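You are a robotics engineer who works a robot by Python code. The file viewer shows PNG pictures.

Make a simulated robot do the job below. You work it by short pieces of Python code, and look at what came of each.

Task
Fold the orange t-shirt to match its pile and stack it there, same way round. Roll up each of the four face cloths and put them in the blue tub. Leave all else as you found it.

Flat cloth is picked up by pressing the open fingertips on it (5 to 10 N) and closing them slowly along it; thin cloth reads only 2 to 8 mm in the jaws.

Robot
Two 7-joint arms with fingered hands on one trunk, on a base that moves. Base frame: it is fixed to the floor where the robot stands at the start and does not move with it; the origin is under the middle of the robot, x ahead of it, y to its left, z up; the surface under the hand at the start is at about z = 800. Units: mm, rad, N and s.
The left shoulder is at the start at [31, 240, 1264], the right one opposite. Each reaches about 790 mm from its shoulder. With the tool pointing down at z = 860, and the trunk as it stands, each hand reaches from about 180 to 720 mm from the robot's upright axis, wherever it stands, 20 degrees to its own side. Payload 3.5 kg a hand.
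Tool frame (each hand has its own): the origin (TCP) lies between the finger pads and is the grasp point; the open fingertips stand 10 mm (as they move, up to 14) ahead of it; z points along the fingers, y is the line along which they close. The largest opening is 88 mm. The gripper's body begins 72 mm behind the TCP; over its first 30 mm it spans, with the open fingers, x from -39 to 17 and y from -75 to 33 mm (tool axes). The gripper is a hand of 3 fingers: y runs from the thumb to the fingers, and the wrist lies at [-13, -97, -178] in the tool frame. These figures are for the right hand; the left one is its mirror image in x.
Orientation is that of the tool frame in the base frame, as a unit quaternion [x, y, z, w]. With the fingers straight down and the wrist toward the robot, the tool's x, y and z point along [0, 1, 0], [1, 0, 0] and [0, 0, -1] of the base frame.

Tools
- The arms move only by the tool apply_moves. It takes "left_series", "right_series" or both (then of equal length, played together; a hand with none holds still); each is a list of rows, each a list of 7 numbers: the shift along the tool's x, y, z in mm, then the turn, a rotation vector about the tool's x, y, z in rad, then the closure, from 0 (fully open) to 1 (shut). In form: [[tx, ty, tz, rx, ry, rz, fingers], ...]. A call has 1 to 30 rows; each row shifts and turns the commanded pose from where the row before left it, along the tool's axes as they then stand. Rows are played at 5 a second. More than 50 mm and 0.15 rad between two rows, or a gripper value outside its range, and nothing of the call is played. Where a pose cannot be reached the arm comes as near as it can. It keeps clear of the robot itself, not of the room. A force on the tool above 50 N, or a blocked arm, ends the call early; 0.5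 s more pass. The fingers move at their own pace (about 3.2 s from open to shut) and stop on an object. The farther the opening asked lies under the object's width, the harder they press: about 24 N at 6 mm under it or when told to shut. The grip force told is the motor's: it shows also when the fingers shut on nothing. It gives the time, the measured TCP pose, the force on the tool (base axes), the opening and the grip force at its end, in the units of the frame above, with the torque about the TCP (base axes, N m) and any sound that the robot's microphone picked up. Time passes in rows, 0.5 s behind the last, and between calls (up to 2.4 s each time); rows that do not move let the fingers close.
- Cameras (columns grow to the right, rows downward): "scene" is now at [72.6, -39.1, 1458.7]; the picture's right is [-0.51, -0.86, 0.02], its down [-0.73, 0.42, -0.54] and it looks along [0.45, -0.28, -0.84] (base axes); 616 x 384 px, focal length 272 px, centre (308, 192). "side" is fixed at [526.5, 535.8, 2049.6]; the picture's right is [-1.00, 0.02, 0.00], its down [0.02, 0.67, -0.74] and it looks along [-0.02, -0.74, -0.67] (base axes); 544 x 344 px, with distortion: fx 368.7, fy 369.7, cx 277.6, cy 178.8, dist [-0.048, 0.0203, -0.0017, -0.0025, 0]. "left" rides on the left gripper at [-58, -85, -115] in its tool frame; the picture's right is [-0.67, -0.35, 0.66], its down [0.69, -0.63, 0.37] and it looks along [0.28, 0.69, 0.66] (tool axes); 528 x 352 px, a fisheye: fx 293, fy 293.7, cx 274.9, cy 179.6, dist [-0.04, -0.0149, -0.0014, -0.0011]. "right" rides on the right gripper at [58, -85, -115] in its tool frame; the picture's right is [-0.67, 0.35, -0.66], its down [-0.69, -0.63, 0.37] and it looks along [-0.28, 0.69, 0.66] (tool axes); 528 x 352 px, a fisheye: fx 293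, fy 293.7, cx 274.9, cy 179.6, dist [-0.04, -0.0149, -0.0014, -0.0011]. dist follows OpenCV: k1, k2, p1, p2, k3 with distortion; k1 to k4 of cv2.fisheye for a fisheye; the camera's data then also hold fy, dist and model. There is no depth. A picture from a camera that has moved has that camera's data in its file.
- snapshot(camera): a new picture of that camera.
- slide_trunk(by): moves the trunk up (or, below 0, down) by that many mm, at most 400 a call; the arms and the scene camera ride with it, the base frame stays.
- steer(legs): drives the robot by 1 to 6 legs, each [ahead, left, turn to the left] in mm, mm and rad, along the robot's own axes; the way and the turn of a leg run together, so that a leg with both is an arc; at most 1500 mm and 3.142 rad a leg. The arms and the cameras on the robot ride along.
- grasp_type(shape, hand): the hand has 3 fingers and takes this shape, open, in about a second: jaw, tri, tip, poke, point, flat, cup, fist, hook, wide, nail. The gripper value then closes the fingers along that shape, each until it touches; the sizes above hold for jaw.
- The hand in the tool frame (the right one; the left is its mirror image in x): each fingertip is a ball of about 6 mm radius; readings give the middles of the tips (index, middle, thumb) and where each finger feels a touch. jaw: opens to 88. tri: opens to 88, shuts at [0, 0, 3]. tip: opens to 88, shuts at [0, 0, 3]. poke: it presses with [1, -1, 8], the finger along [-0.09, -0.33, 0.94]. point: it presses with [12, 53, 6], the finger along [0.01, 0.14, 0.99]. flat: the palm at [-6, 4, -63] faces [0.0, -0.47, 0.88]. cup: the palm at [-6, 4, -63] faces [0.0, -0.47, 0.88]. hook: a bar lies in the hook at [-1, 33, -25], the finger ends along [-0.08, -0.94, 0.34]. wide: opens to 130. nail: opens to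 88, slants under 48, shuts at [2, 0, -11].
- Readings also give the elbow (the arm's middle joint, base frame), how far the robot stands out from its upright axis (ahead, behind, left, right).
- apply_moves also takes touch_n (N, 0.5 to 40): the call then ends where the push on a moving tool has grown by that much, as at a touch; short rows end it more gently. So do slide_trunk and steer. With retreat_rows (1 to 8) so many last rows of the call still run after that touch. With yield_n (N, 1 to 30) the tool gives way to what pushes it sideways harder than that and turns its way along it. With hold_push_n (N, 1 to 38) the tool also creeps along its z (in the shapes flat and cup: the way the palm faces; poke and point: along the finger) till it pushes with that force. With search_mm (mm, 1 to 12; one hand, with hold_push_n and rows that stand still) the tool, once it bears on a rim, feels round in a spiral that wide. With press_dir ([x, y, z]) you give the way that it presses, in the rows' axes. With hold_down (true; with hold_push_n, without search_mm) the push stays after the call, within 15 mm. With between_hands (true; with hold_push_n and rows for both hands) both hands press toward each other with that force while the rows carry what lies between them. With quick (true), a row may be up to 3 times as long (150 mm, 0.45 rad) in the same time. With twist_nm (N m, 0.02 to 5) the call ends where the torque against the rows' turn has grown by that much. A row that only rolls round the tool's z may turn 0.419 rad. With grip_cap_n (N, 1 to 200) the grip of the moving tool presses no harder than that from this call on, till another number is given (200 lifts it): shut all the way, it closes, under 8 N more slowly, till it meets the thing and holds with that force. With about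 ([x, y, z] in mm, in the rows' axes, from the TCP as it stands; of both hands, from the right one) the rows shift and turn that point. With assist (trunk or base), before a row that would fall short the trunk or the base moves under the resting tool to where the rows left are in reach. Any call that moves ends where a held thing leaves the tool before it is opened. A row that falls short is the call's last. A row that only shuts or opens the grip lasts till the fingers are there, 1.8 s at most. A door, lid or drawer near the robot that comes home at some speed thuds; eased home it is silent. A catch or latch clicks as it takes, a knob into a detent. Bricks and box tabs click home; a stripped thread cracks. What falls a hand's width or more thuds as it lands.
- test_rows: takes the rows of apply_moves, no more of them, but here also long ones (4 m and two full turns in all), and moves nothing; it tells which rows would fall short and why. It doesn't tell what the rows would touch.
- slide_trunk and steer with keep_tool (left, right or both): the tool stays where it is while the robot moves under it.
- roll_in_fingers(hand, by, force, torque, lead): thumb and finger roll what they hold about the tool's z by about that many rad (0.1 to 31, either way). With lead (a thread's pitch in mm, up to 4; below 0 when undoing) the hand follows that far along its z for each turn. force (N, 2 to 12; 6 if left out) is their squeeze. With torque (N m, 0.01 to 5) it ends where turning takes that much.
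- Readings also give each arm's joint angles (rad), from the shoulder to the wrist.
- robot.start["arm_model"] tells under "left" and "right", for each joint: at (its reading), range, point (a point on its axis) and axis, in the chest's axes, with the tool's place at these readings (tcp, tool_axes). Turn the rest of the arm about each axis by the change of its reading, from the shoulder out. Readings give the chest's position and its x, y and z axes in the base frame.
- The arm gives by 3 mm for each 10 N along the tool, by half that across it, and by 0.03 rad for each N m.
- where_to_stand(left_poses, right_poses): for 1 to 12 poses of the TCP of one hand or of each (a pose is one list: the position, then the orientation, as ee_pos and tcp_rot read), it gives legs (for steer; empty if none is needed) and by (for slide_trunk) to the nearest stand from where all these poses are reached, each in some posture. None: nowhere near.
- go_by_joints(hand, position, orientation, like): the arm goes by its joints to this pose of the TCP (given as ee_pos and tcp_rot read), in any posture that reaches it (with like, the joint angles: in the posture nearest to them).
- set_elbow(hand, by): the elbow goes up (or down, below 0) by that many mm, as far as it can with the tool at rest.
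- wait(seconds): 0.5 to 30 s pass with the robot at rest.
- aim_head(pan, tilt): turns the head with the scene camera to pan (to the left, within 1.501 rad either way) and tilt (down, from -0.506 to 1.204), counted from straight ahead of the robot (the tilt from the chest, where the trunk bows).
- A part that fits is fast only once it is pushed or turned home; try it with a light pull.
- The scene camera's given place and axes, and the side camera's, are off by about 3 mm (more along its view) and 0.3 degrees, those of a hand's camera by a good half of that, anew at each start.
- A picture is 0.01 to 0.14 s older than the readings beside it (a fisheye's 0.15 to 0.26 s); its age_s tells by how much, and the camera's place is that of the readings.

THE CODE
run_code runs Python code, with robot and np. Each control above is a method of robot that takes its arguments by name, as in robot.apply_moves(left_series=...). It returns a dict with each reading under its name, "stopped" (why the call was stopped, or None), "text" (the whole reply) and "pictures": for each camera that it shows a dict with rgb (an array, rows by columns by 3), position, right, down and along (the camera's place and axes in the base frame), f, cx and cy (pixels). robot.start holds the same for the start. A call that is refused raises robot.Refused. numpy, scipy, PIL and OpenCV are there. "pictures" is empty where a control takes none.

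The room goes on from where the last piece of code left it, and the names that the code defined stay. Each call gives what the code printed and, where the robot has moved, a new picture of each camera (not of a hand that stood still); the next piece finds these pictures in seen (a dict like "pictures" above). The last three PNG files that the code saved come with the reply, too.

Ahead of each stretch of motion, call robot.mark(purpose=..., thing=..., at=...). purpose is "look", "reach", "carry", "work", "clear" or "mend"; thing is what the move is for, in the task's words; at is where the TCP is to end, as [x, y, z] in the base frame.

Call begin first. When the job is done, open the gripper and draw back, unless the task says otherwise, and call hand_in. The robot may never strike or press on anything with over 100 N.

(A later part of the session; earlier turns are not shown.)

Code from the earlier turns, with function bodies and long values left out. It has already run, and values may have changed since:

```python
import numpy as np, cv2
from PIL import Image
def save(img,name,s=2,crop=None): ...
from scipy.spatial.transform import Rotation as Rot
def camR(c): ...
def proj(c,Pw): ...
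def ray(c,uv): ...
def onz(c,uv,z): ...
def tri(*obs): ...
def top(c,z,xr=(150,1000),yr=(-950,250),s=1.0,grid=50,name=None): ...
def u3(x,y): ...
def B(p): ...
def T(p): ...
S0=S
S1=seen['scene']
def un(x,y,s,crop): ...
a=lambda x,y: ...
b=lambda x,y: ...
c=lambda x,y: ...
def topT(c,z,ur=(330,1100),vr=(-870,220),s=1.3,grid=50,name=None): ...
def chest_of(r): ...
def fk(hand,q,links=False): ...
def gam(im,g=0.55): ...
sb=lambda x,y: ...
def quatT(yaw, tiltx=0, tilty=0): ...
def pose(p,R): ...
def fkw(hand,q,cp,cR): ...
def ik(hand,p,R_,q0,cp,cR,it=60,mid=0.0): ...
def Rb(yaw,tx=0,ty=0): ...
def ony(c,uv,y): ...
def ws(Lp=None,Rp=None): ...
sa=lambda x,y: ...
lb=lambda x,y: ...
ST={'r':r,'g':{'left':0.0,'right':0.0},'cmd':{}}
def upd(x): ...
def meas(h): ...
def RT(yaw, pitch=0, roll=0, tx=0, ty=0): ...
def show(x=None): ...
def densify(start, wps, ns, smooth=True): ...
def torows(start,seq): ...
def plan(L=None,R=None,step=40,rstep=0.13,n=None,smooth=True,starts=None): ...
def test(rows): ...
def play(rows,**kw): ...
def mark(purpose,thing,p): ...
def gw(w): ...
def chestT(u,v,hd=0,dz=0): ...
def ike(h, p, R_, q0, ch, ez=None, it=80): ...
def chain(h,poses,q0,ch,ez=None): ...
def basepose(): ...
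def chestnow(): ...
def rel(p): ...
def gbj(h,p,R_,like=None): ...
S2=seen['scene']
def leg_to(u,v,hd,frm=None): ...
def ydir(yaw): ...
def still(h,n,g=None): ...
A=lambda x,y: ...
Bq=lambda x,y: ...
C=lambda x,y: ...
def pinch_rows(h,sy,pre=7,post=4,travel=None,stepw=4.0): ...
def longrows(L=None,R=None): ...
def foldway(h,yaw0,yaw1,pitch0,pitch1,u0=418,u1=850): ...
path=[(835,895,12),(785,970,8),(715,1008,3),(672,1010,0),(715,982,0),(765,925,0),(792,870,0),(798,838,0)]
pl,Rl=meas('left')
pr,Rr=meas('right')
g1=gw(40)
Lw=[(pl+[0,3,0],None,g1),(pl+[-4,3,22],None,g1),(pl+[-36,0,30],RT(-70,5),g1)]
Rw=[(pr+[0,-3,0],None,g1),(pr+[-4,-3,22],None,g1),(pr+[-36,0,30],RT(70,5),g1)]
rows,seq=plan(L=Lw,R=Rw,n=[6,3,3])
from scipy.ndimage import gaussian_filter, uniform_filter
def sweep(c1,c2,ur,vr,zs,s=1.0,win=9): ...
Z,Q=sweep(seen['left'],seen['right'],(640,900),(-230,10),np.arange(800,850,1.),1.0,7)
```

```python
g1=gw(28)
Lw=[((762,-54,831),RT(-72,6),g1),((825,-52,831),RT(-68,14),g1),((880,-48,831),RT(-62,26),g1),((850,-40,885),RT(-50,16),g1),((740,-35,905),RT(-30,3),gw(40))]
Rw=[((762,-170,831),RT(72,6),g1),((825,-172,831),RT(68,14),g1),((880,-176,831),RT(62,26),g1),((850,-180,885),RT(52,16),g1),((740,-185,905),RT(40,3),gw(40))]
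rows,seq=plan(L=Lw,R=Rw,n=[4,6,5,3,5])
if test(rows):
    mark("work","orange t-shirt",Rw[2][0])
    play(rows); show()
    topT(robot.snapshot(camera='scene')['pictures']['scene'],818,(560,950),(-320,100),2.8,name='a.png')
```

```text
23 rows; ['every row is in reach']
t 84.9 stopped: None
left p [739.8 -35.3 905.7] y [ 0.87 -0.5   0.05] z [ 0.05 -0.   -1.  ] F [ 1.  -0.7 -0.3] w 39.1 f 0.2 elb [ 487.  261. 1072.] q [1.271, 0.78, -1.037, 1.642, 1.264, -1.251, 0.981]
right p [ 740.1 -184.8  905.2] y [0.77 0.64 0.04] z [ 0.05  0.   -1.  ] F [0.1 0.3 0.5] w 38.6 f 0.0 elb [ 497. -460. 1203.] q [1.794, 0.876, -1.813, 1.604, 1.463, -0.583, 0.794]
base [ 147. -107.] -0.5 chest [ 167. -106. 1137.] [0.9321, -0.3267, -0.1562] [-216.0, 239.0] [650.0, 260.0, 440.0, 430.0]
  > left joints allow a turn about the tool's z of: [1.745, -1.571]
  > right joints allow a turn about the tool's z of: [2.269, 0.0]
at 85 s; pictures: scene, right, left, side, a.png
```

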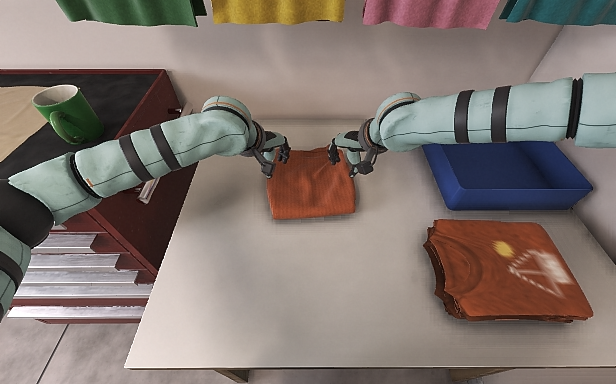

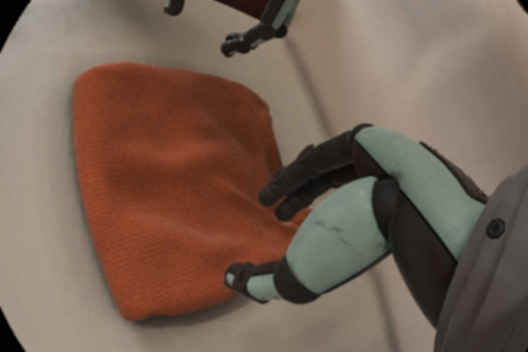

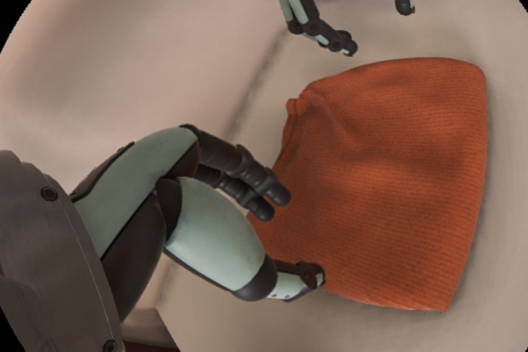

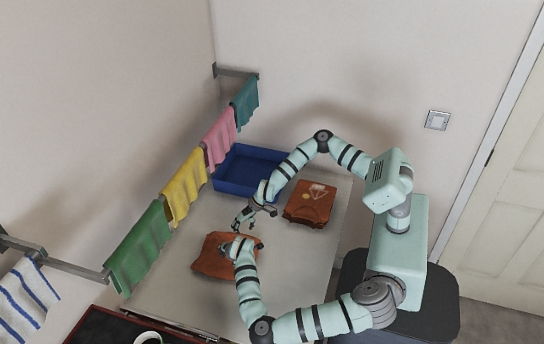

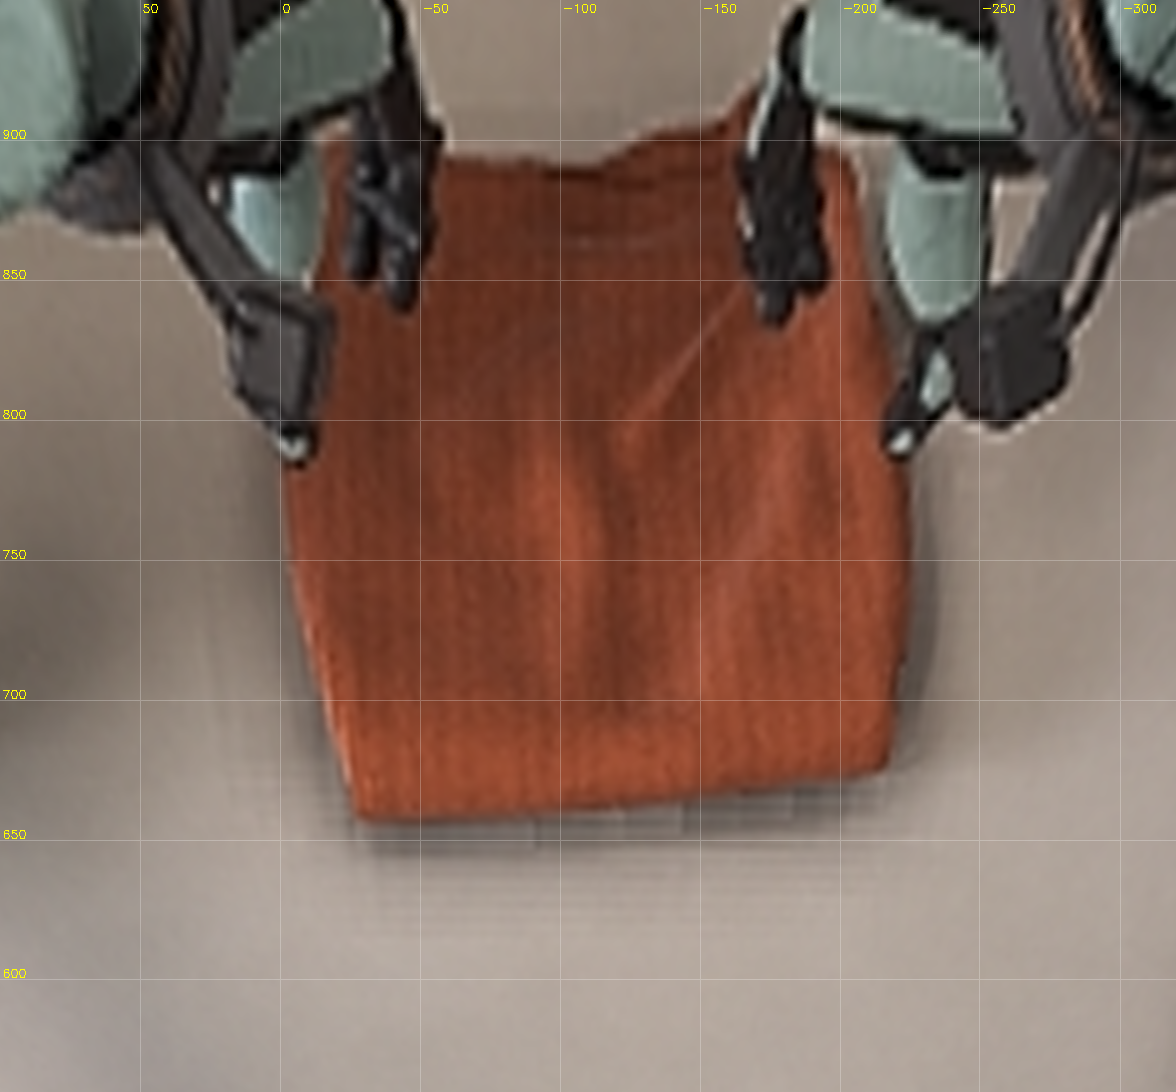

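```python
sc=seen['scene']; sd=seen['side']
im=np.hstack([topT(seen['left'],815,(630,960),(-260,40),2.5),topT(seen['right'],815,(630,960),(-260,40),2.5)]); Image.fromarray(gam(im,.7)).save('a.png')
topT(sc,838,(400,700),(-680,-320),3.2,name='b.png')
def centroid(c,box,fn):
    a=c['rgb'][box[1]:box[3],box[0]:box[2]].astype(float); w=fn(a); ys,xs=np.mgrid[box[1]:box[3],box[0]:box[2]]
    return (xs*w).sum()/w.sum(),(ys*w).sum()/w.sum()
yel=lambda a:np.clip(a[...,1]-a[...,2]-45,0,None)
s1=centroid(sc,(485,235,520,262),yel); s0=centroid(S0,(420,135,440,152),yel); s2=centroid(S1,(420,280,438,296),yel); s3=centroid(S2,(435,236,458,256),yel)
x,e=tri((sc,s1),(S0,s0),(S1,s2),(S2,s3)); print('sun',T(x).round(1),e)
d1=centroid(sd,(298,190,314,202),yel); print(T(onz(sd,d1,x[2])))
def chestS(u,v,hd):
    cp_,cR_=chestnow(); b,h0=basepose(); Rz=Rot.from_euler('z',hd-h0,degrees=True).as_matrix()
    return np.array([u,v,0])+Rz@(cp_-b),Rz@cR_
for st in [(133,-175,-50),(135,-250,-40),(133,-200,-60)]:
    print(st); ch=chestS(*st)
    chain('left',[((611,-385,1095),RT(-110)),((608,-590,872),RT(-110))],ST['r']['left_joint angles'],ch,1100)
    chain('right',[((471,-385,1095),RT(-70)),((468,-590,872),RT(-70))],ST['r']['right_joint angles'],ch,1100)
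```

```text
sun [ 560.  -493.5  853.4] [0.3, 0.7, 0.7, 0.4]
[ 568.033407   -506.9347795   853.37115498]
(133, -175, -50)
l [ 611 -385 1095] err 0.0 q [ 1.05  1.15 -0.23  1.9   2.32 -1.92  0.47] elb [ 666.  -68. 1101.] wr [ 656. -298. 1273.]
l [ 608 -590  872] err 0.0 q [ 1.41  0.75 -1.27  1.19  1.99 -0.95 -0.2 ] elb [ 631. -221. 1097.] wr [ 653. -503. 1050.]
r [ 471 -385 1095] err 0.2 q [ 2.26  0.28 -1.34  1.66  2.34 -2.26  2.97] elb [ 242. -517. 1301.] wr [ 426. -298. 1273.]
r [ 468 -590  872] err 0.0 q [ 1.52  0.51 -1.41  1.64  1.41 -1.93  2.48] elb [ 173. -636. 1101.] wr [ 423. -503. 1050.]
(135, -250, -40)
l [ 611 -385 1095] err 0.0 q [ 1.09  1.11 -0.28  1.92  2.39 -1.93  0.41] elb [ 644.  -68. 1101.] wr [ 656. -298. 1273.]
l [ 608 -590  872] err 0.0 q [ 1.43  0.71 -1.3   1.31  1.98 -0.95 -0.21] elb [ 629. -221. 1097.] wr [ 653. -503. 1050.]
r [ 471 -385 1095] err 0.2 q [ 2.56  0.29 -1.59  1.7   2.51 -1.94  2.97] elb [ 267. -518. 1368.] wr [ 426. -298. 1273.]
r [ 468 -590  872] err 0.0 q [ 1.5   0.59 -1.43  1.9   1.63 -2.22  2.94] elb [ 234. -714. 1101.] wr [ 423. -503. 1050.]
(133, -200, -60)
l [ 611 -385 1095] err 0.0 q [ 0.54  1.38  0.27  2.06  2.44 -1.9   0.48] elb [ 670.  -69. 1100.] wr [ 656. -298. 1273.]
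l [ 608 -590  872] err 0.0 q [ 1.18  1.11 -1.12  1.55  1.84 -0.92 -0.02] elb [ 669. -220. 1096.] wr [ 653. -503. 1050.]
r [ 471 -385 1095] err 0.1 q [ 2.22  0.02 -1.17  1.49  2.29 -2.42  2.97] elb [ 230. -509. 1265.] wr [ 426. -298. 1273.]
r [ 468 -590  872] err 0.0 q [ 1.6   0.24 -1.43  1.47  1.39 -1.86  2.39] elb [ 164. -617. 1100.] wr [ 423. -503. 1050.]
at 85 s; pictures: a.png, b.png
```

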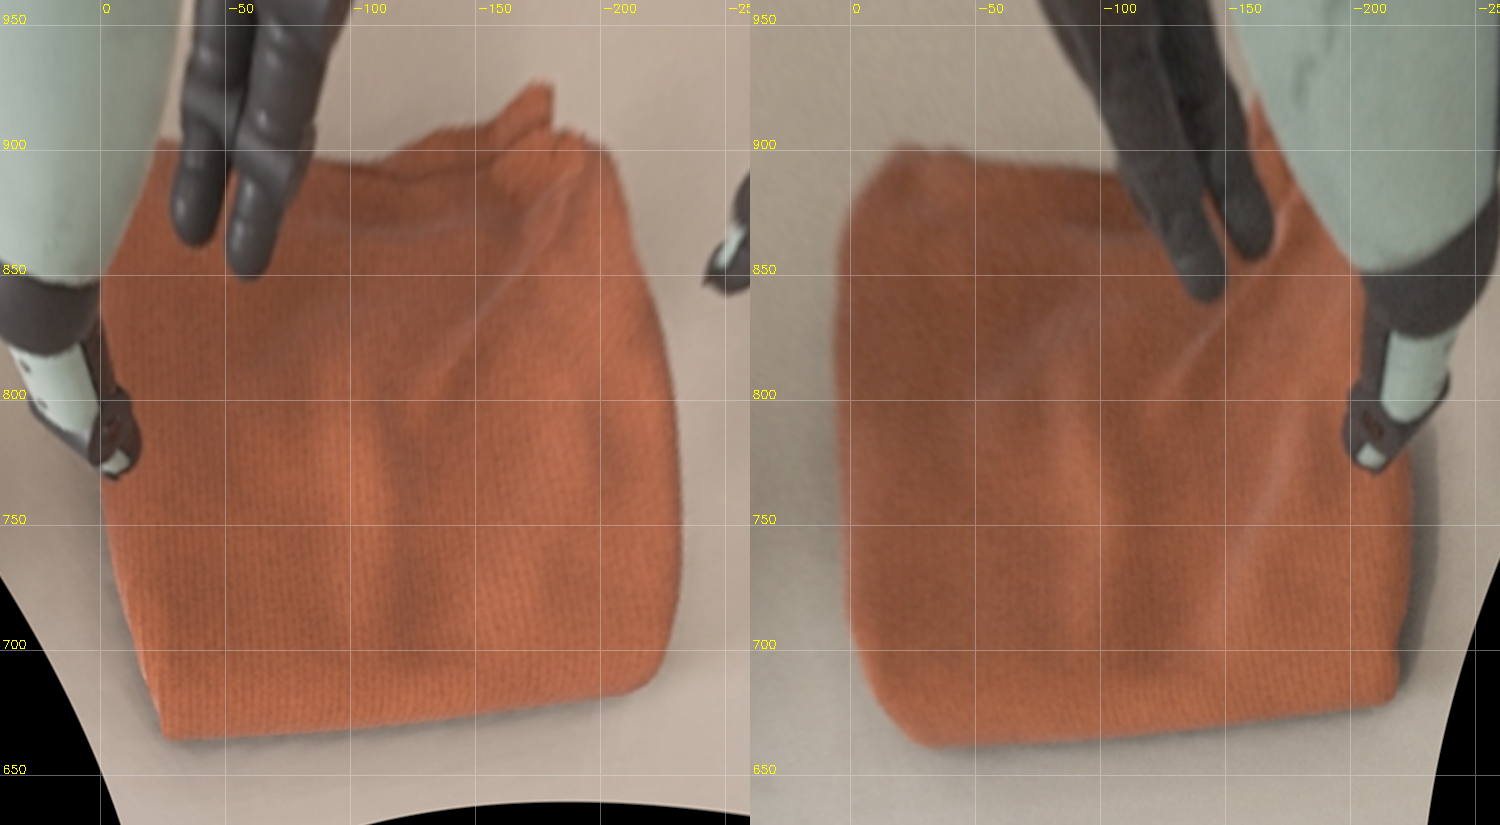

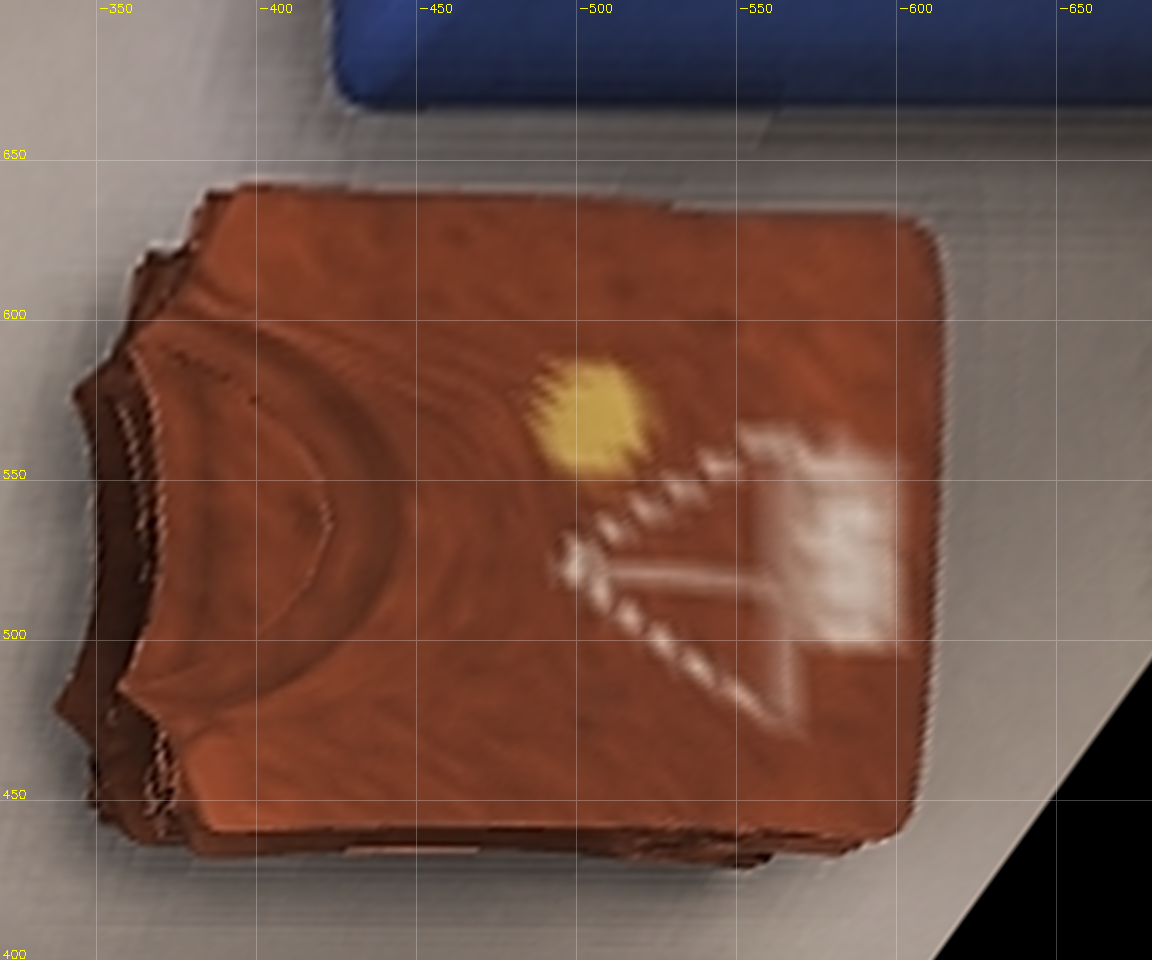

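```python
def emu(W,st):
    # poses as they would be from stand st, moved into the present stand's frame
    b,h0=basepose(); Rz=Rot.from_euler('z',h0-st[2],degrees=True).as_matrix()
    return [(b+Rz@(np.array(p,float)-[st[0],st[1],0]),Rz@R_,g) for p,R_,g in W]
def pair(c,hd,z,tx,sp=140,yl=-20,yr=25):
    d=ydir(hd+90)*sp/2; c=np.array([c[0],c[1],z],float)
    return (c+d,RT(hd+yl,tx=tx),1),(c-d,RT(hd+yr,tx=tx),1)
pick=[pair((682,-123),5,870,-8),pair((682,-123),5,815,-8),pair((720,-120),5,930,-10),pair((740,-110),0,1050,-20),pair((680,-60),-10,1115,-25)]
for st in [(133,-175,-50),(133,-175,-60),(125,-150,-70)]:
  for txh,yr in ((-25,25),(-25,40),(0,40)):
    lay=[pair((538,-350),-92,1115,txh,yr=yr),pair((537,-420),-92,1060,txh*.7,yr=yr),pair((535,-510),-92,970,txh*.3,yr=yr),pair((533,-580),-92,880,5,yr=yr)]
    print(st,txh,yr,end=' ')
    test(longrows([p[0] for p in pick]+emu([p[0] for p in lay],st),[p[1] for p in pick]+emu([p[1] for p in lay],st)))
```

```text
(133, -175, -50) -25 25 9 rows; ["right hand would fall short: row 6, 7 (row 6: the arm would meet the robot's body; short by 27.0 mm and 0.07 rad; another posture of the arm reaches the last pose; with assist the robot looks for a place from which the rows are in reach)"]
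(133, -175, -50) -25 40 9 rows; ['every row is in reach']
(133, -175, -50) 0 40 9 rows; ['every row is in reach']
(133, -175, -60) -25 25 9 rows; ["right hand would fall short: row 6, 7, 8, 9 (row 6: the arm would meet the robot's body; short by 63.0 mm and 0.087 rad; the last pose is in reach with the trunk moved by 100.0 mm; with assist the robot looks for a place from which the rows are in reach)"]
(133, -175, -60) -25 40 9 rows; ["right hand would fall short: row 6, 7 (row 6: the arm would meet the robot's body; short by 30.0 mm and 0.017 rad; the last pose is in reach with the trunk moved by 100.0 mm; with assist the robot looks for a place from which the rows are in reach)"]
(133, -175, -60) 0 40 9 rows; ['every row is in reach']
(125, -150, -70) -25 25 9 rows; ["right hand would fall short: row 6, 7, 8, 9 (row 6: the arm would meet the robot's body; short by 95.0 mm and 0.07 rad; the last pose is in reach with the trunk moved by -150.0 mm; with assist the robot looks for a place from which the rows are in reach)"]
(125, -150, -70) -25 40 9 rows; ["right hand would fall short: row 6, 7, 8, 9 (row 6: the arm would meet the robot's body; short by 62.0 mm and 0.0 rad; the last pose is in reach with the trunk moved by -150.0 mm; with assist the robot looks for a place from which the rows are in reach)"]
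(125, -150, -70) 0 40 9 rows; ["right hand would fall short: row 6, 7, 8, 9 (row 6: the arm would meet the robot's body; short by 50.0 mm and 0.07 rad; the last pose is in reach with the trunk moved by -150.0 mm; with assist the robot looks for a place from which the rows are in reach)"]
at 85 s; pictures: scene, side
```

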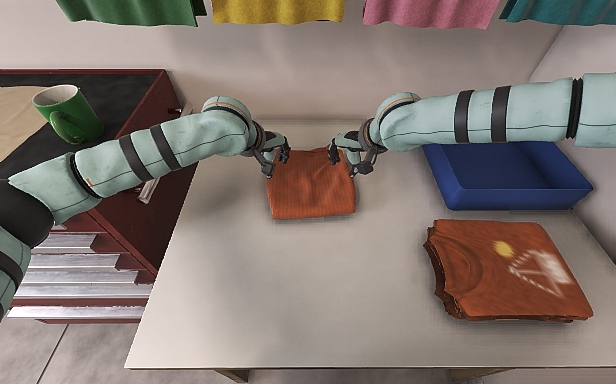

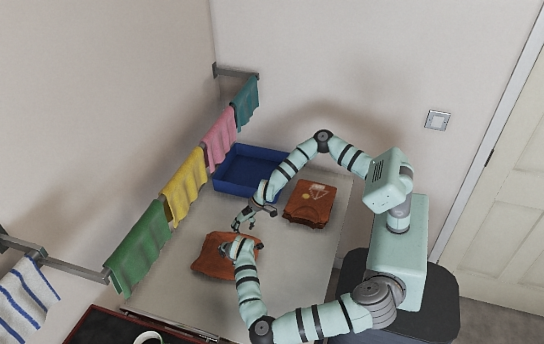

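```python
g0=gw(31)
RL=RT(-16,tx=-8); RR=RT(34,tx=-8); pL=np.array([673,-52,819.]); pR=np.array([686,-193,819.])
Lw=[(pL+[8,3,45],RL,g0),(pL,RL,g0)]; Rw=[(pR+[6,0,45],RR,g0),(pR,RR,g0)]
rows,seq=plan(L=Lw,R=Rw,n=[5,5])
if test(rows):
    mark("reach","orange t-shirt",pR)
    play(rows); show()
    if not ST['r']['stopped']:
        play({'left':pinch_rows('left',+1,pre=8,travel=10),'right':pinch_rows('right',+1,pre=8,travel=10)},hold_push_n=6); show()
```

```text
10 rows; ['every row is in reach']
t 87.9 stopped: None
left p [673.4 -52.9 818.8] y [ 0.95 -0.28  0.14] z [ 0.13 -0.04 -0.99] F [-0.6 -1.   1.8] w 30.4 f 0.1 elb [ 455.  261. 1000.] q [1.031, 0.703, -1.127, 1.864, 0.763, -1.396, 1.56]
right p [ 686.5 -193.6  817.7] y [0.82 0.56 0.14] z [ 0.11  0.08 -0.99] F [-1.8  1.6  2.7] w 30.7 f 0.0 elb [ 477. -500. 1114.] q [1.422, 0.925, -1.639, 1.803, 0.735, -0.695, 1.379]
base [ 147. -107.] -0.5 chest [ 165. -106. 1138.] [0.9325, -0.3268, -0.1539] [-216.0, 239.0] [590.0, 260.0, 430.0, 470.0]
  > left joints allow a turn about the tool's z of: [0.873, -1.571]
  > right joints allow a turn about the tool's z of: [2.094, -5.585]
t 92.3 stopped: None
left p [684.1 -56.4 814.3] y [ 0.95 -0.28  0.14] z [ 0.14 -0.04 -0.99] F [-1.  -1.9  5.9] w 9.9 f 23.6 elb [458. 254. 999.] q [1.04, 0.679, -1.129, 1.803, 0.749, -1.351, 1.527]
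right p [ 694.9 -186.   815.2] y [0.82 0.56 0.14] z [ 0.11  0.08 -0.99] F [-3.2  1.2  6.7] w 7.8 f 24.0 elb [ 482. -491. 1111.] q [1.428, 0.888, -1.641, 1.751, 0.749, -0.675, 1.36]
base [ 147. -107.] -0.5 chest [ 164. -106. 1139.] [0.9327, -0.3269, -0.1526] [-216.0, 239.0] [590.0, 260.0, 420.0, 460.0]
  > left_mean force: [-1.9, -0.86, 4.69]
  > right_mean force: [-1.95, 1.81, 5.33]
  > left joints allow a turn about the tool's z of: [0.873, -1.745]
  > right joints allow a turn about the tool's z of: [1.571, -5.585]
at 93 s; pictures: scene, right, left, side
```

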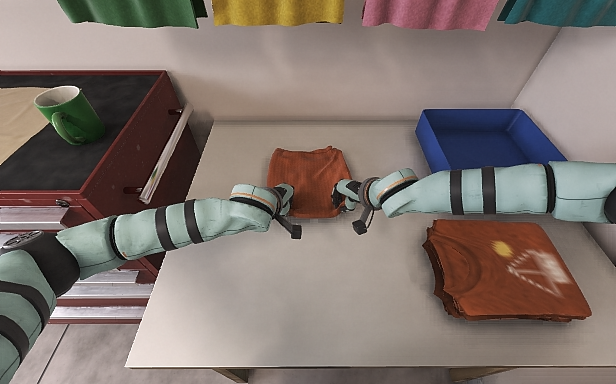

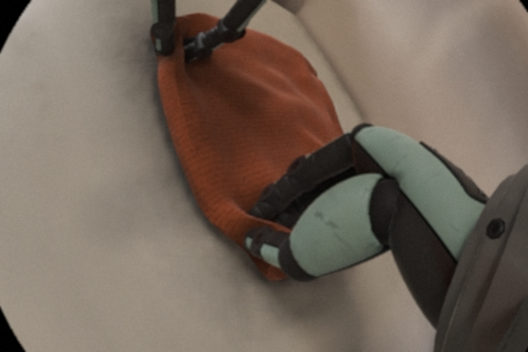

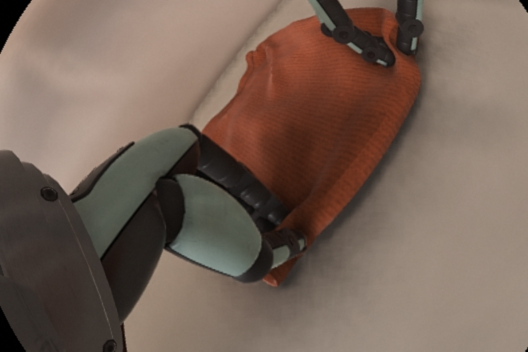

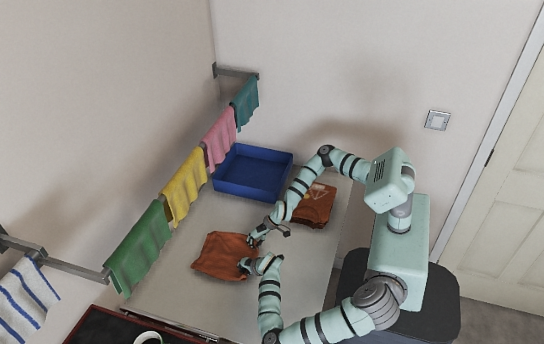

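```python
st=(133,-135,-50); sp=131
up=[pair((706,-120),4.5,880,-10,sp,-20,30),pair((735,-118),4,975,-12,sp,-20,30),pair((735,-105),0,1060,-15,sp,-20,32),pair((680,-50),-18,1108,-15,sp,-20,35)]
s0=pair((538,-345),-90,1118,-12,sp,-20,38)
lay=[pair((537,-420),-92,1060,-8,sp,-20,35),pair((535,-510),-92,970,0,sp,-20,32),pair((533,-580),-92,880,8,sp,-20,30)]
Lw=[p[0] for p in up]+emu([s0[0]],st); Rw=[p[1] for p in up]+emu([s0[1]],st)
ok=test(longrows(Lw+emu([p[0] for p in lay],st),Rw+emu([p[1] for p in lay],st)))
rows,seq=plan(L=Lw,R=Rw,n=[5,5,5,5,7])
if ok and test(rows):
    mark("carry","orange t-shirt",Rw[-1][0])
    play(rows); show()
```

```text
8 rows; ['every row is in reach']
27 rows; ['every row is in reach']
t 103.3 stopped: None
left p [ 612.   116.5 1115.1] y [ 0.48 -0.85  0.21] z [ 0.1  -0.18 -0.98] F [-0.3 -1.  -1.1] w 4.9 f 24.5 elb [ 354.  403. 1152.] q [1.005, 1.435, -0.349, 1.963, 2.342, -1.36, 0.131]
right p [ 527.1   17.4 1115.3] y [ 0.98 -0.04  0.21] z [ 0.21 -0.02 -0.98] F [-2.4  0.5  1. ] w 5.2 f 23.6 elb [ 394. -249. 1396.] q [2.66, 0.367, -1.686, 1.843, 2.047, -1.581, 2.524]
base [ 147. -107.] -0.5 chest [ 165. -104. 1139.] [0.9325, -0.327, -0.1533] [-216.0, 239.0] [500.0, 260.0, 580.0, 300.0]
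  > left joints allow a turn about the tool's z of: [0.698, -2.094]
  > right joints allow a turn about the tool's z of: [0.349, -2.793]
at 104 s; pictures: scene, right, left, side
```

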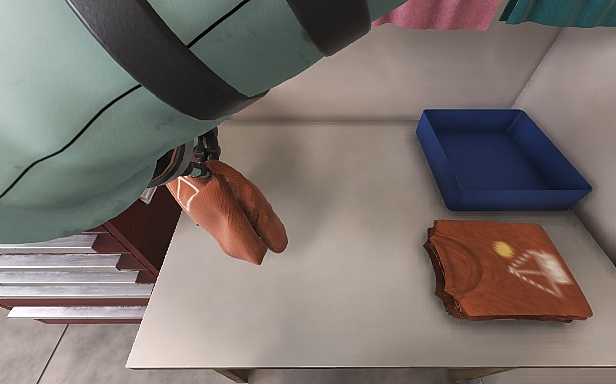

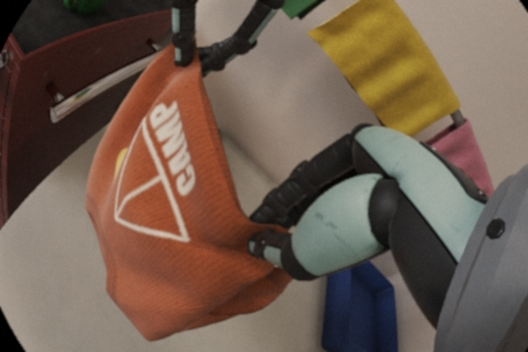

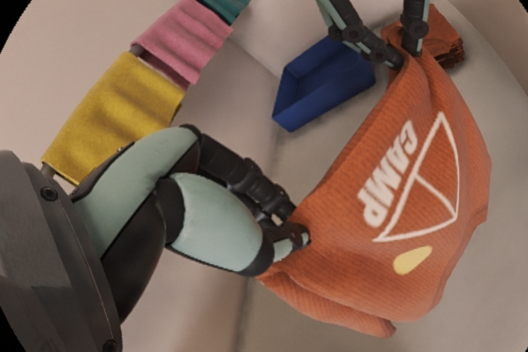

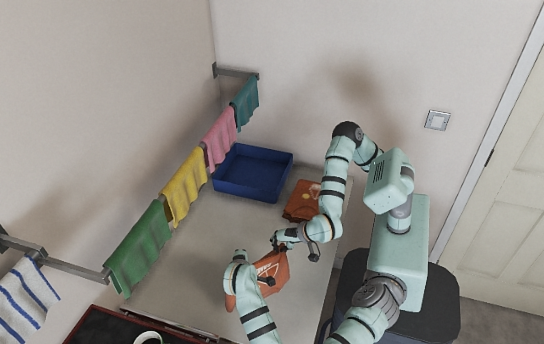

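```python
mark("carry","orange t-shirt",(470,-345,1115))
upd(robot.steer(legs=[leg_to(122,-135,-50)])); show()
```

```text
t 107.7 stopped: None
left p [ 591.7 -345.9 1115.3] y [-0.34 -0.92  0.21] z [-0.07 -0.2  -0.98] F [-0.5  0.7 -0.2] w 3.2 f 24.6 elb [ 643.   36. 1152.] q [1.005, 1.435, -0.349, 1.963, 2.342, -1.36, 0.131]
right p [ 461.4 -345.4 1115.3] y [ 0.6  -0.77  0.21] z [ 0.12 -0.17 -0.98] F [-1.4  1.   2.4] w 2.3 f 23.9 elb [ 172. -417. 1396.] q [2.66, 0.367, -1.686, 1.843, 2.049, -1.581, 2.524]
base [ 124. -133.] -49.8 chest [ 134. -148. 1139.] [0.3539, -0.9226, -0.1534] [-216.0, 239.0] [500.0, 260.0, 580.0, 300.0]
at 108 s; pictures: scene, right, left, side
```

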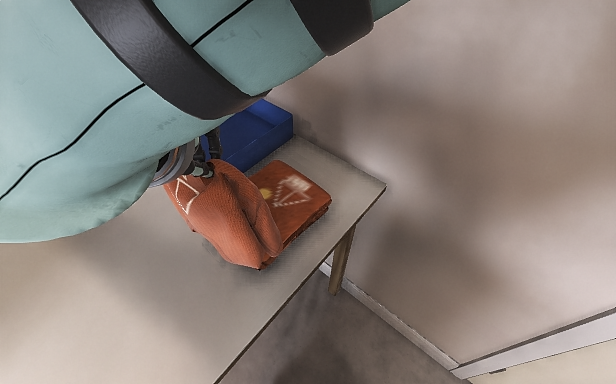

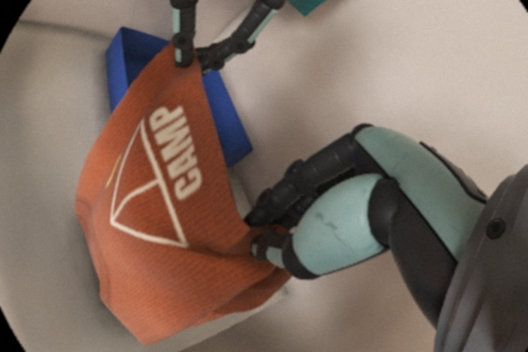

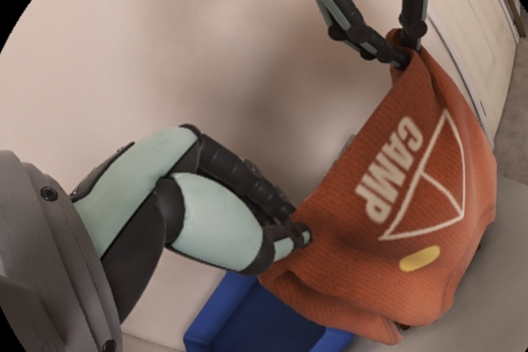

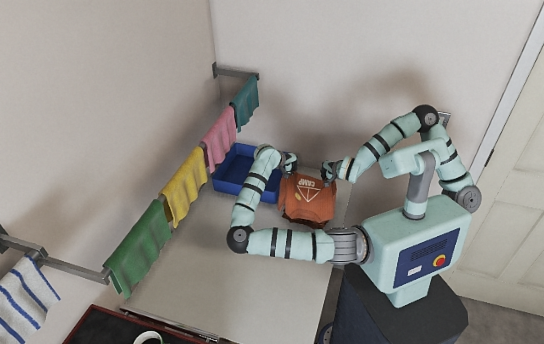

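```python
save(gam(seen['scene']['rgb'],.7),'a.png',6,(150,130,350,290))
save(gam(seen['side']['rgb'],.7),'b.png',10,(260,145,360,240))
im=np.hstack([gam(seen['left']['rgb'],.7)[:,230:],gam(seen['right']['rgb'],.7)[:,50:330]]); save(im,'c.png',2.7)
```

```text
at 108 s; pictures: a.png, b.png, c.png
```

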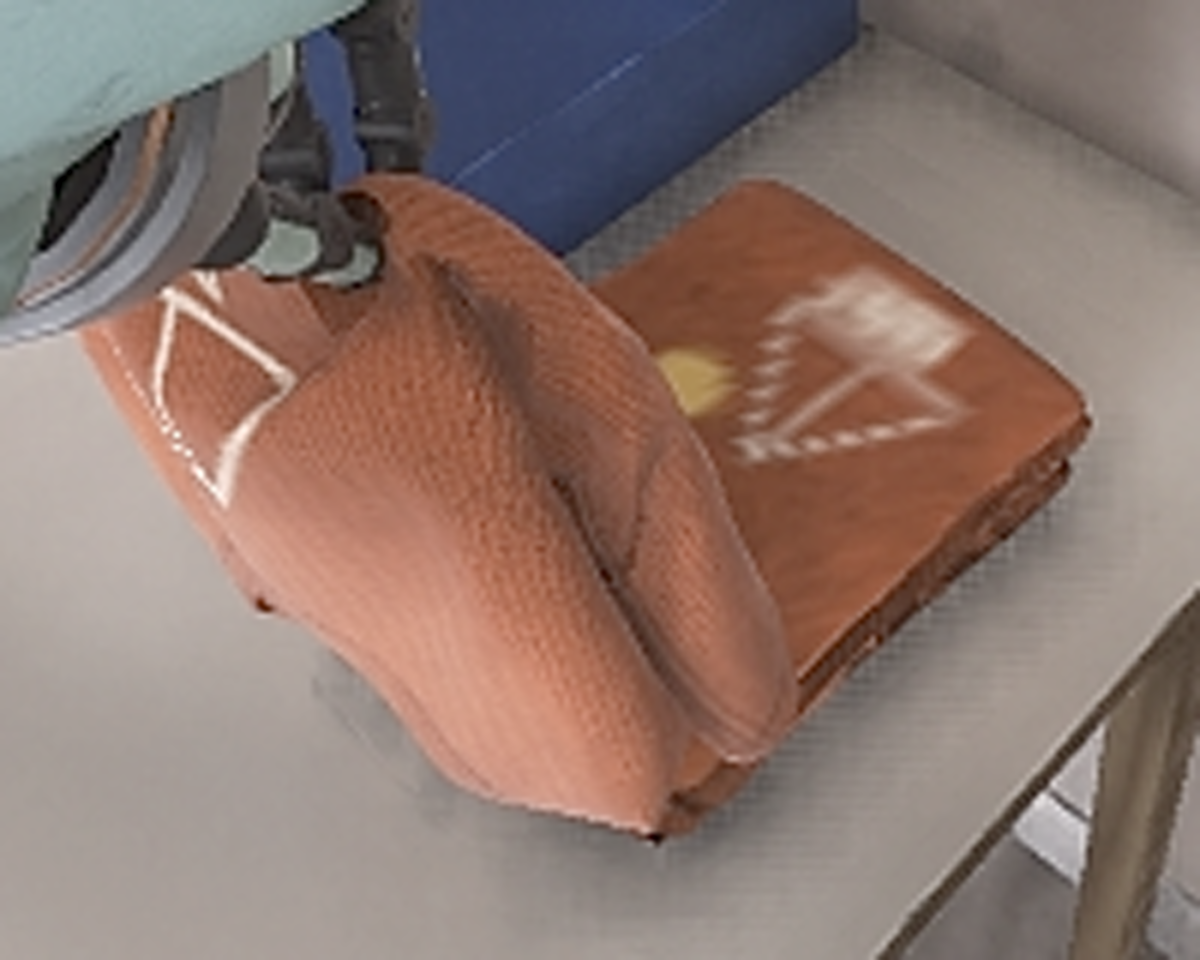

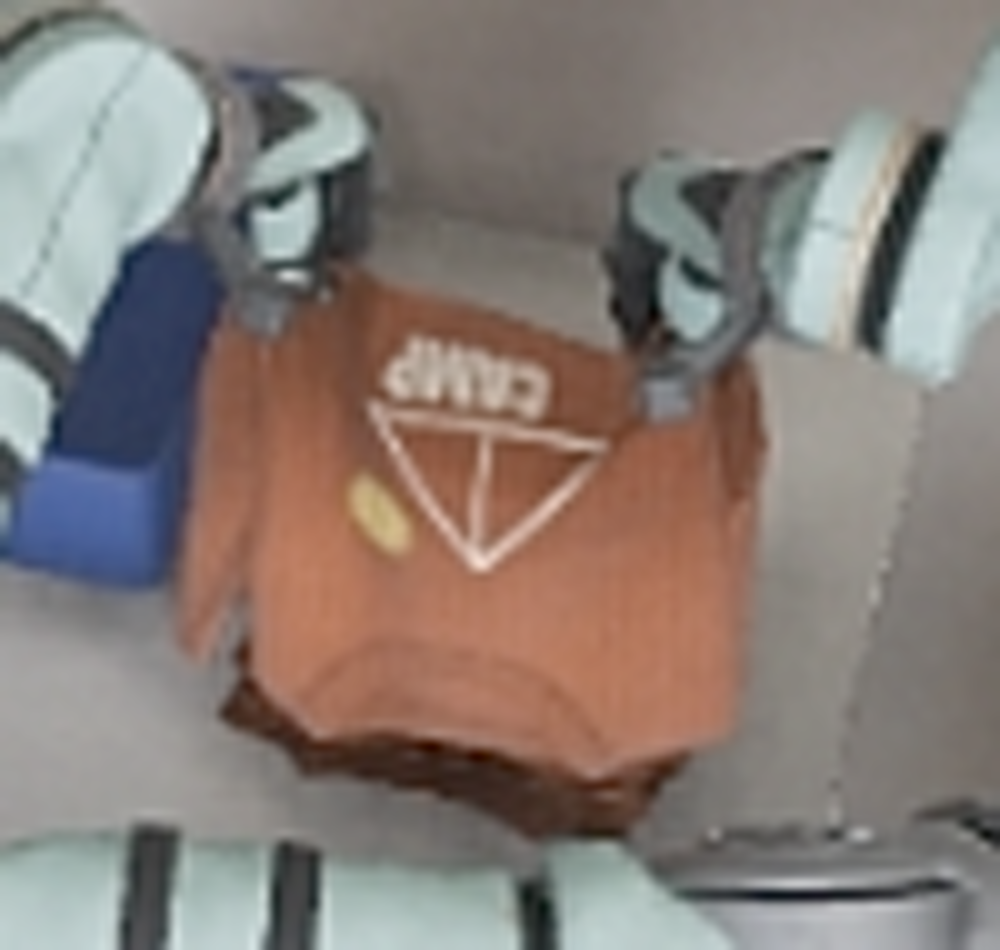

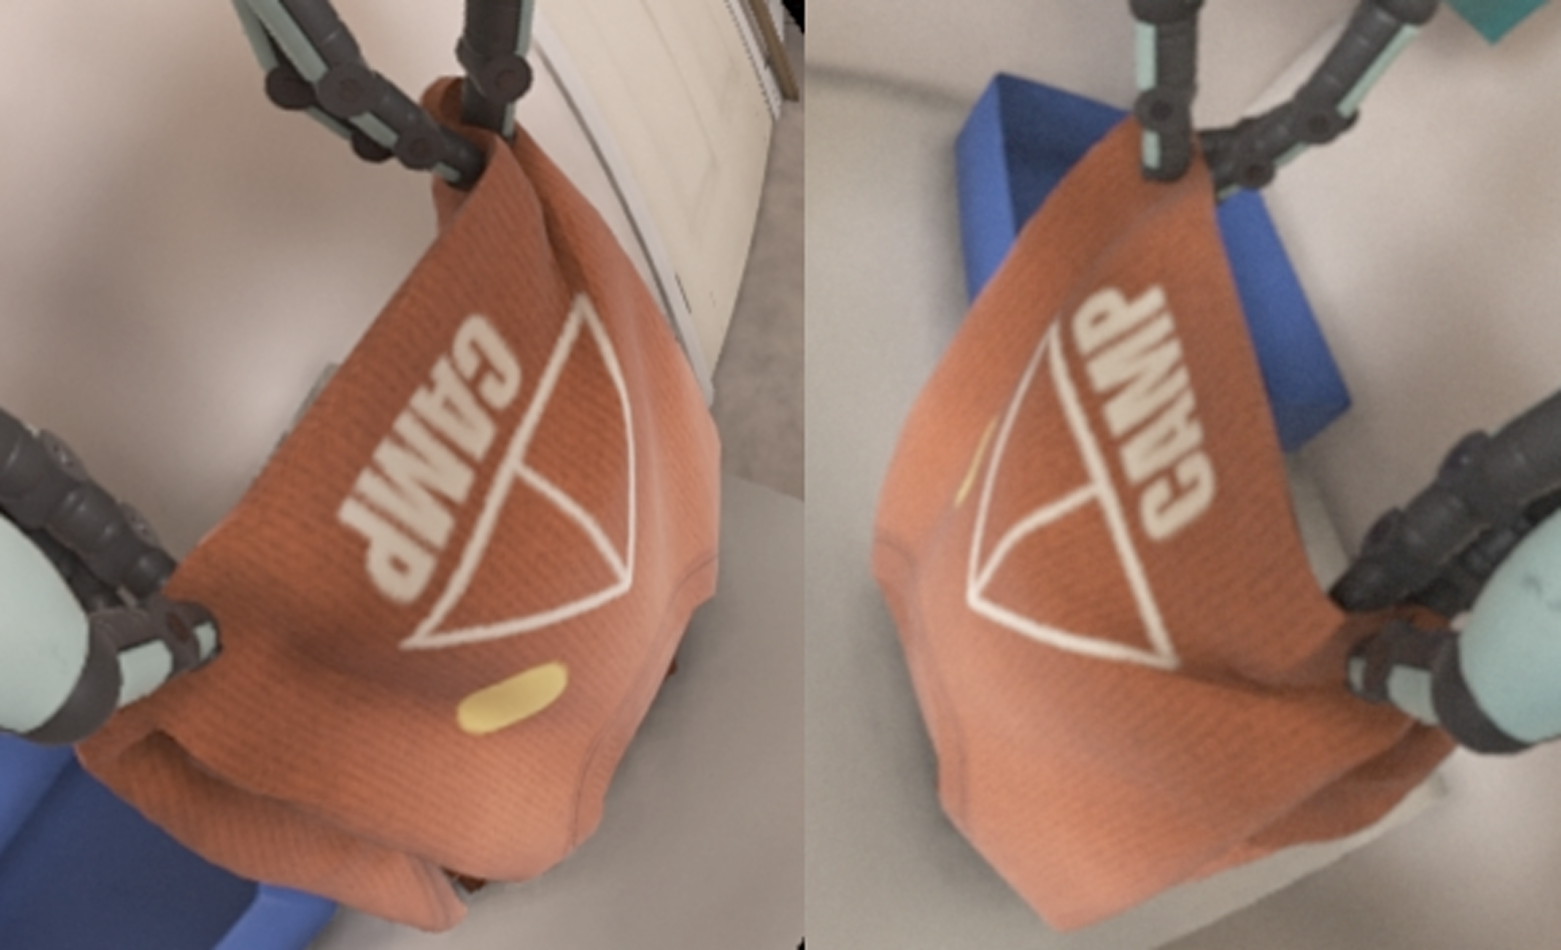

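```python
sc=seen['scene']; sd=seen['side']; lc=seen['left']; rc=seen['right']
# side camera correction from the early common points
from scipy.optimize import least_squares
kn=[((409,76,804),u3(921,974)),((409,-288,804),u3(982,737)),((787,173,804),u3(590,960)),((689,113,804),u3(686,938)),((909,-49,804),u3(583,784)),((909,-162,804),u3(621,718)),((788,-386,804),u3(755,628)),((689,-327,804),u3(803,670)),((560,-493.5,853.4),d1)]
def fixside(c,x):
    cc=dict(c); Rr=Rot.from_rotvec(x[:3]).as_matrix()
    for k in ('right','down','along'): cc[k]=Rr@c[k]
    cc['position']=c['position']+x[3:]; return cc
s=least_squares(lambda x:np.r_[np.concatenate([proj(fixside(sd,x),B(p))-uv for p,uv in kn]),x[3:]/6],np.zeros(6),x_scale=[.01]*3+[3]*3); SX=s.x; print(SX.round(4),np.abs(s.fun).max())
side=lambda c:fixside(c,SX); sd=side(sd)
A=lambda x,y:un(x,y,6,(150,130)); Bq=lambda x,y:un(x,y,10,(260,145)); Lc=lambda x,y:un(x,y,2.7,(230,0)); Rc=lambda x,y:un(x-298*2.7,y,2.7,(50,0))
for nm,o in [('collar near',[(sc,A(495,803)),(sd,Bq(600,778)),(rc,Rc(943,800))]),('shoulder near',[(sc,A(650,832)),(sd,Bq(733,738)),(rc,Rc(1060,928))]),('collar far',[(sd,Bq(318,738)),(lc,Lc(597,828))]),
  ('shoulder far',[(sd,Bq(255,680)),(lc,Lc(520,878))]),('hem far',[(sd,Bq(195,660)),(lc,Lc(450,928))]),('apex',[(lc,Lc(628,585)),(rc,Rc(973,600))])]:
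    x,e=tri(*o); print(nm,T(x).round(0),e)
for z in (880,895): print('hem near',T(onz(sc,A(745,758),z)).round(0),T(onz(sc,A(795,690),z)).round(0))
print('pile corners',[T(onz(sc,A(*p),848)).round(0) for p in [(755,180),(1090,410)]],'sun',T(onz(sc,A(690,380),853)).round(0))
```

```text
[ 0.0055 -0.0035 -0.0068  0.04   -0.0958  0.5792] 0.7608413338186892
collar near [ 467. -329.  883.] [2.3, 7.6, 9.6]
shoulder near [ 412. -347.  907.] [0.5, 2.2, 1.7]
collar far [ 579. -323.  878.] [0.8, 0.8]
shoulder far [ 612. -336.  889.] [0.4, 0.4]
hem far [ 647. -354.  873.] [3.5, 3.5]
apex [ 517. -315. 1007.] [0.3, 0.3]
hem near [ 419. -388.  880.] [ 424. -415.  880.]
hem near [ 413. -384.  895.] [ 417. -410.  895.]
pile corners [array([ 624., -597.,  848.]), array([ 435., -588.,  848.])] sun [ 560. -497.  853.]
at 108 s; pictures: none, as the robot has not moved
```

```python
for txe in (18,10,4):
    lay=[pair((535,-334),-90,1098,-12,sp,-20,38),pair((535,-358),-90.5,1082,-10,sp,-20,37),pair((534,-430),-91,1060,-6,sp,-20,35),pair((533,-500),-91.5,1015,txe*.2,sp,-20,33),pair((532,-553),-92,955,txe*.6,sp,-20,31),pair((531,-577),-92,900,txe*.9,sp,-20,30),pair((531,-583),-92,877,txe,sp,-20,30)]
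    Lw=[p[0] for p in lay]; Rw=[p[1] for p in lay]
    rows,seq=plan(L=Lw,R=Rw,n=[3,2,4,4,4,3,2])
    print(txe,end=' ')
    if test(rows):
        mark("carry","orange t-shirt",Rw[-1][0])
        play(rows); show(); break
```

```text
18 22 rows; ['every row is in reach']
t 116.6 stopped: None
left p [ 596.6 -586.8  878.4] y [-0.36 -0.88 -0.31] z [ 0.12  0.29 -0.95] F [-2.1  0.5  6.1] w 3.2 f 24.0 elb [ 523. -286. 1098.] q [1.52, 0.295, -0.932, 0.49, 1.826, -1.524, -0.223]
right p [ 465.4 -581.3  879.7] y [ 0.45 -0.84 -0.31] z [-0.14  0.27 -0.95] F [-0.6 -0.3  6.8] w 2.0 f 23.4 elb [ 173. -582. 1197.] q [1.855, 0.525, -1.82, 1.353, 1.864, -1.253, 1.827]
base [ 124. -133.] -49.8 chest [ 133. -149. 1139.] [0.3542, -0.9226, -0.1531] [-216.0, 239.0] [700.0, 260.0, 300.0, 320.0]
  > left joints allow a turn about the tool's z of: [0.0, -0.873]
  > right joints allow a turn about the tool's z of: [0.873, -1.92]
at 117 s; pictures: scene, right, left, side
```

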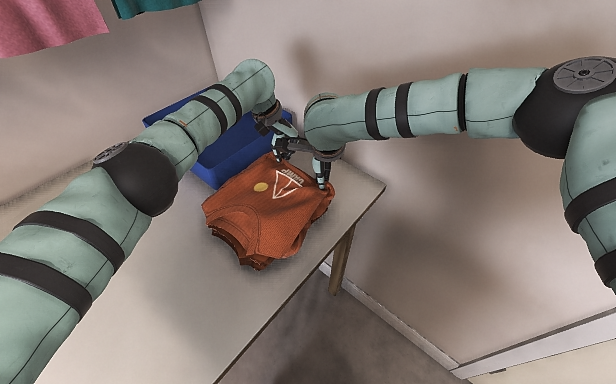

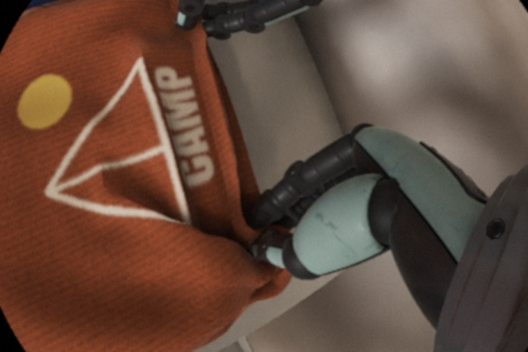

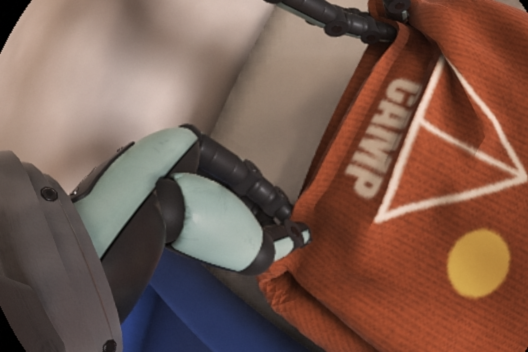

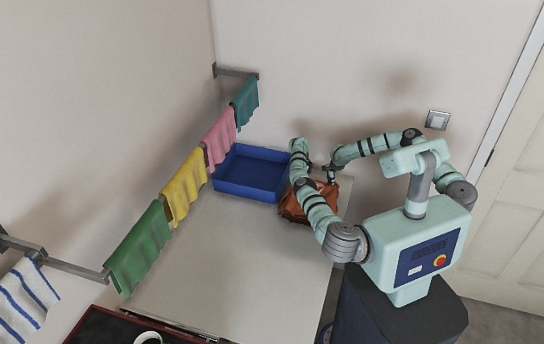

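```python
def outline(im,pts,ur,vr,s,col=(0,255,255)):
    q=np.array([[(vr[1]-v)*s,(ur[1]-u)*s] for u,v in pts]).round().astype(np.int32); cv2.polylines(im,[q],True,col,1); return im
PILE=[(632,-378),(623,-600),(436,-592),(438,-375),(478,-351),(583,-354)]
def pileview(c,z,name):
    im=topT(c,z,(370,720),(-680,-290),3); Image.fromarray(gam(outline(im,PILE,(370,720),(-680,-290),3),.8)).save(name)
pileview(seen['scene'],870,'a.png')
save(gam(seen['scene']['rgb'],.7),'b.png',7,(185,130,355,285))
Z,Q=sweep(seen['left'],seen['right'],(420,660),(-620,-400),np.arange(845,910,1.),1.0,7)
print('     '+' '.join('%4d'%v for v in range(-410,-620,-15)))
for u in range(640,420,-15): print(u,' ',' '.join(('%4d'%Z[660-u,-400-v] if Q[660-u,-400-v]>.5 else '   .') for v in range(-410,-620,-15)))
```

```text
-410 -425 -440 -455 -470 -485 -500 -515 -530 -545 -560 -575 -590 -605
640      .    .    .    .    .    .    .    .    .    .    .    .    .    .
625      .    .    .    .    .    .    .    .    .  882  879    .    .    .
610      .    .    .    .    .    .    .    .  886  882  879    .    .    .
595      .    .    .    .    .    .  876  890  882  880  877    .    .    .
580      .    .    .    .    .  878  876  875  880  885  883  881  879  845
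565      .    .    .    .    .  879  878  878  882  884  883  881  874  864
550      .    .    .    .    .  879  882  882  881  882  881  881  876  865
535      .    .    .    .    .    .  882  882  882  882  881  880  877  864
520      .    .    .    .    .  878  879  881  882  883  880  880  879  861
505      .    .    .    .    .    .  877  882  886  882  880  881  872  853
490      .    .    .    .    .    .    .  884  887  887  882  885  883  845
475      .    .    .    .    .    .    .  885  888  889  886  882    .    .
460      .    .    .    .    .    .    .    .  887  885  882    .    .    .
445      .    .    .    .    .    .    .    .    .    .    .    .    .    .
430      .    .    .    .    .    .    .    .    .    .    .    .    .    .
at 117 s; pictures: a.png, b.png
```

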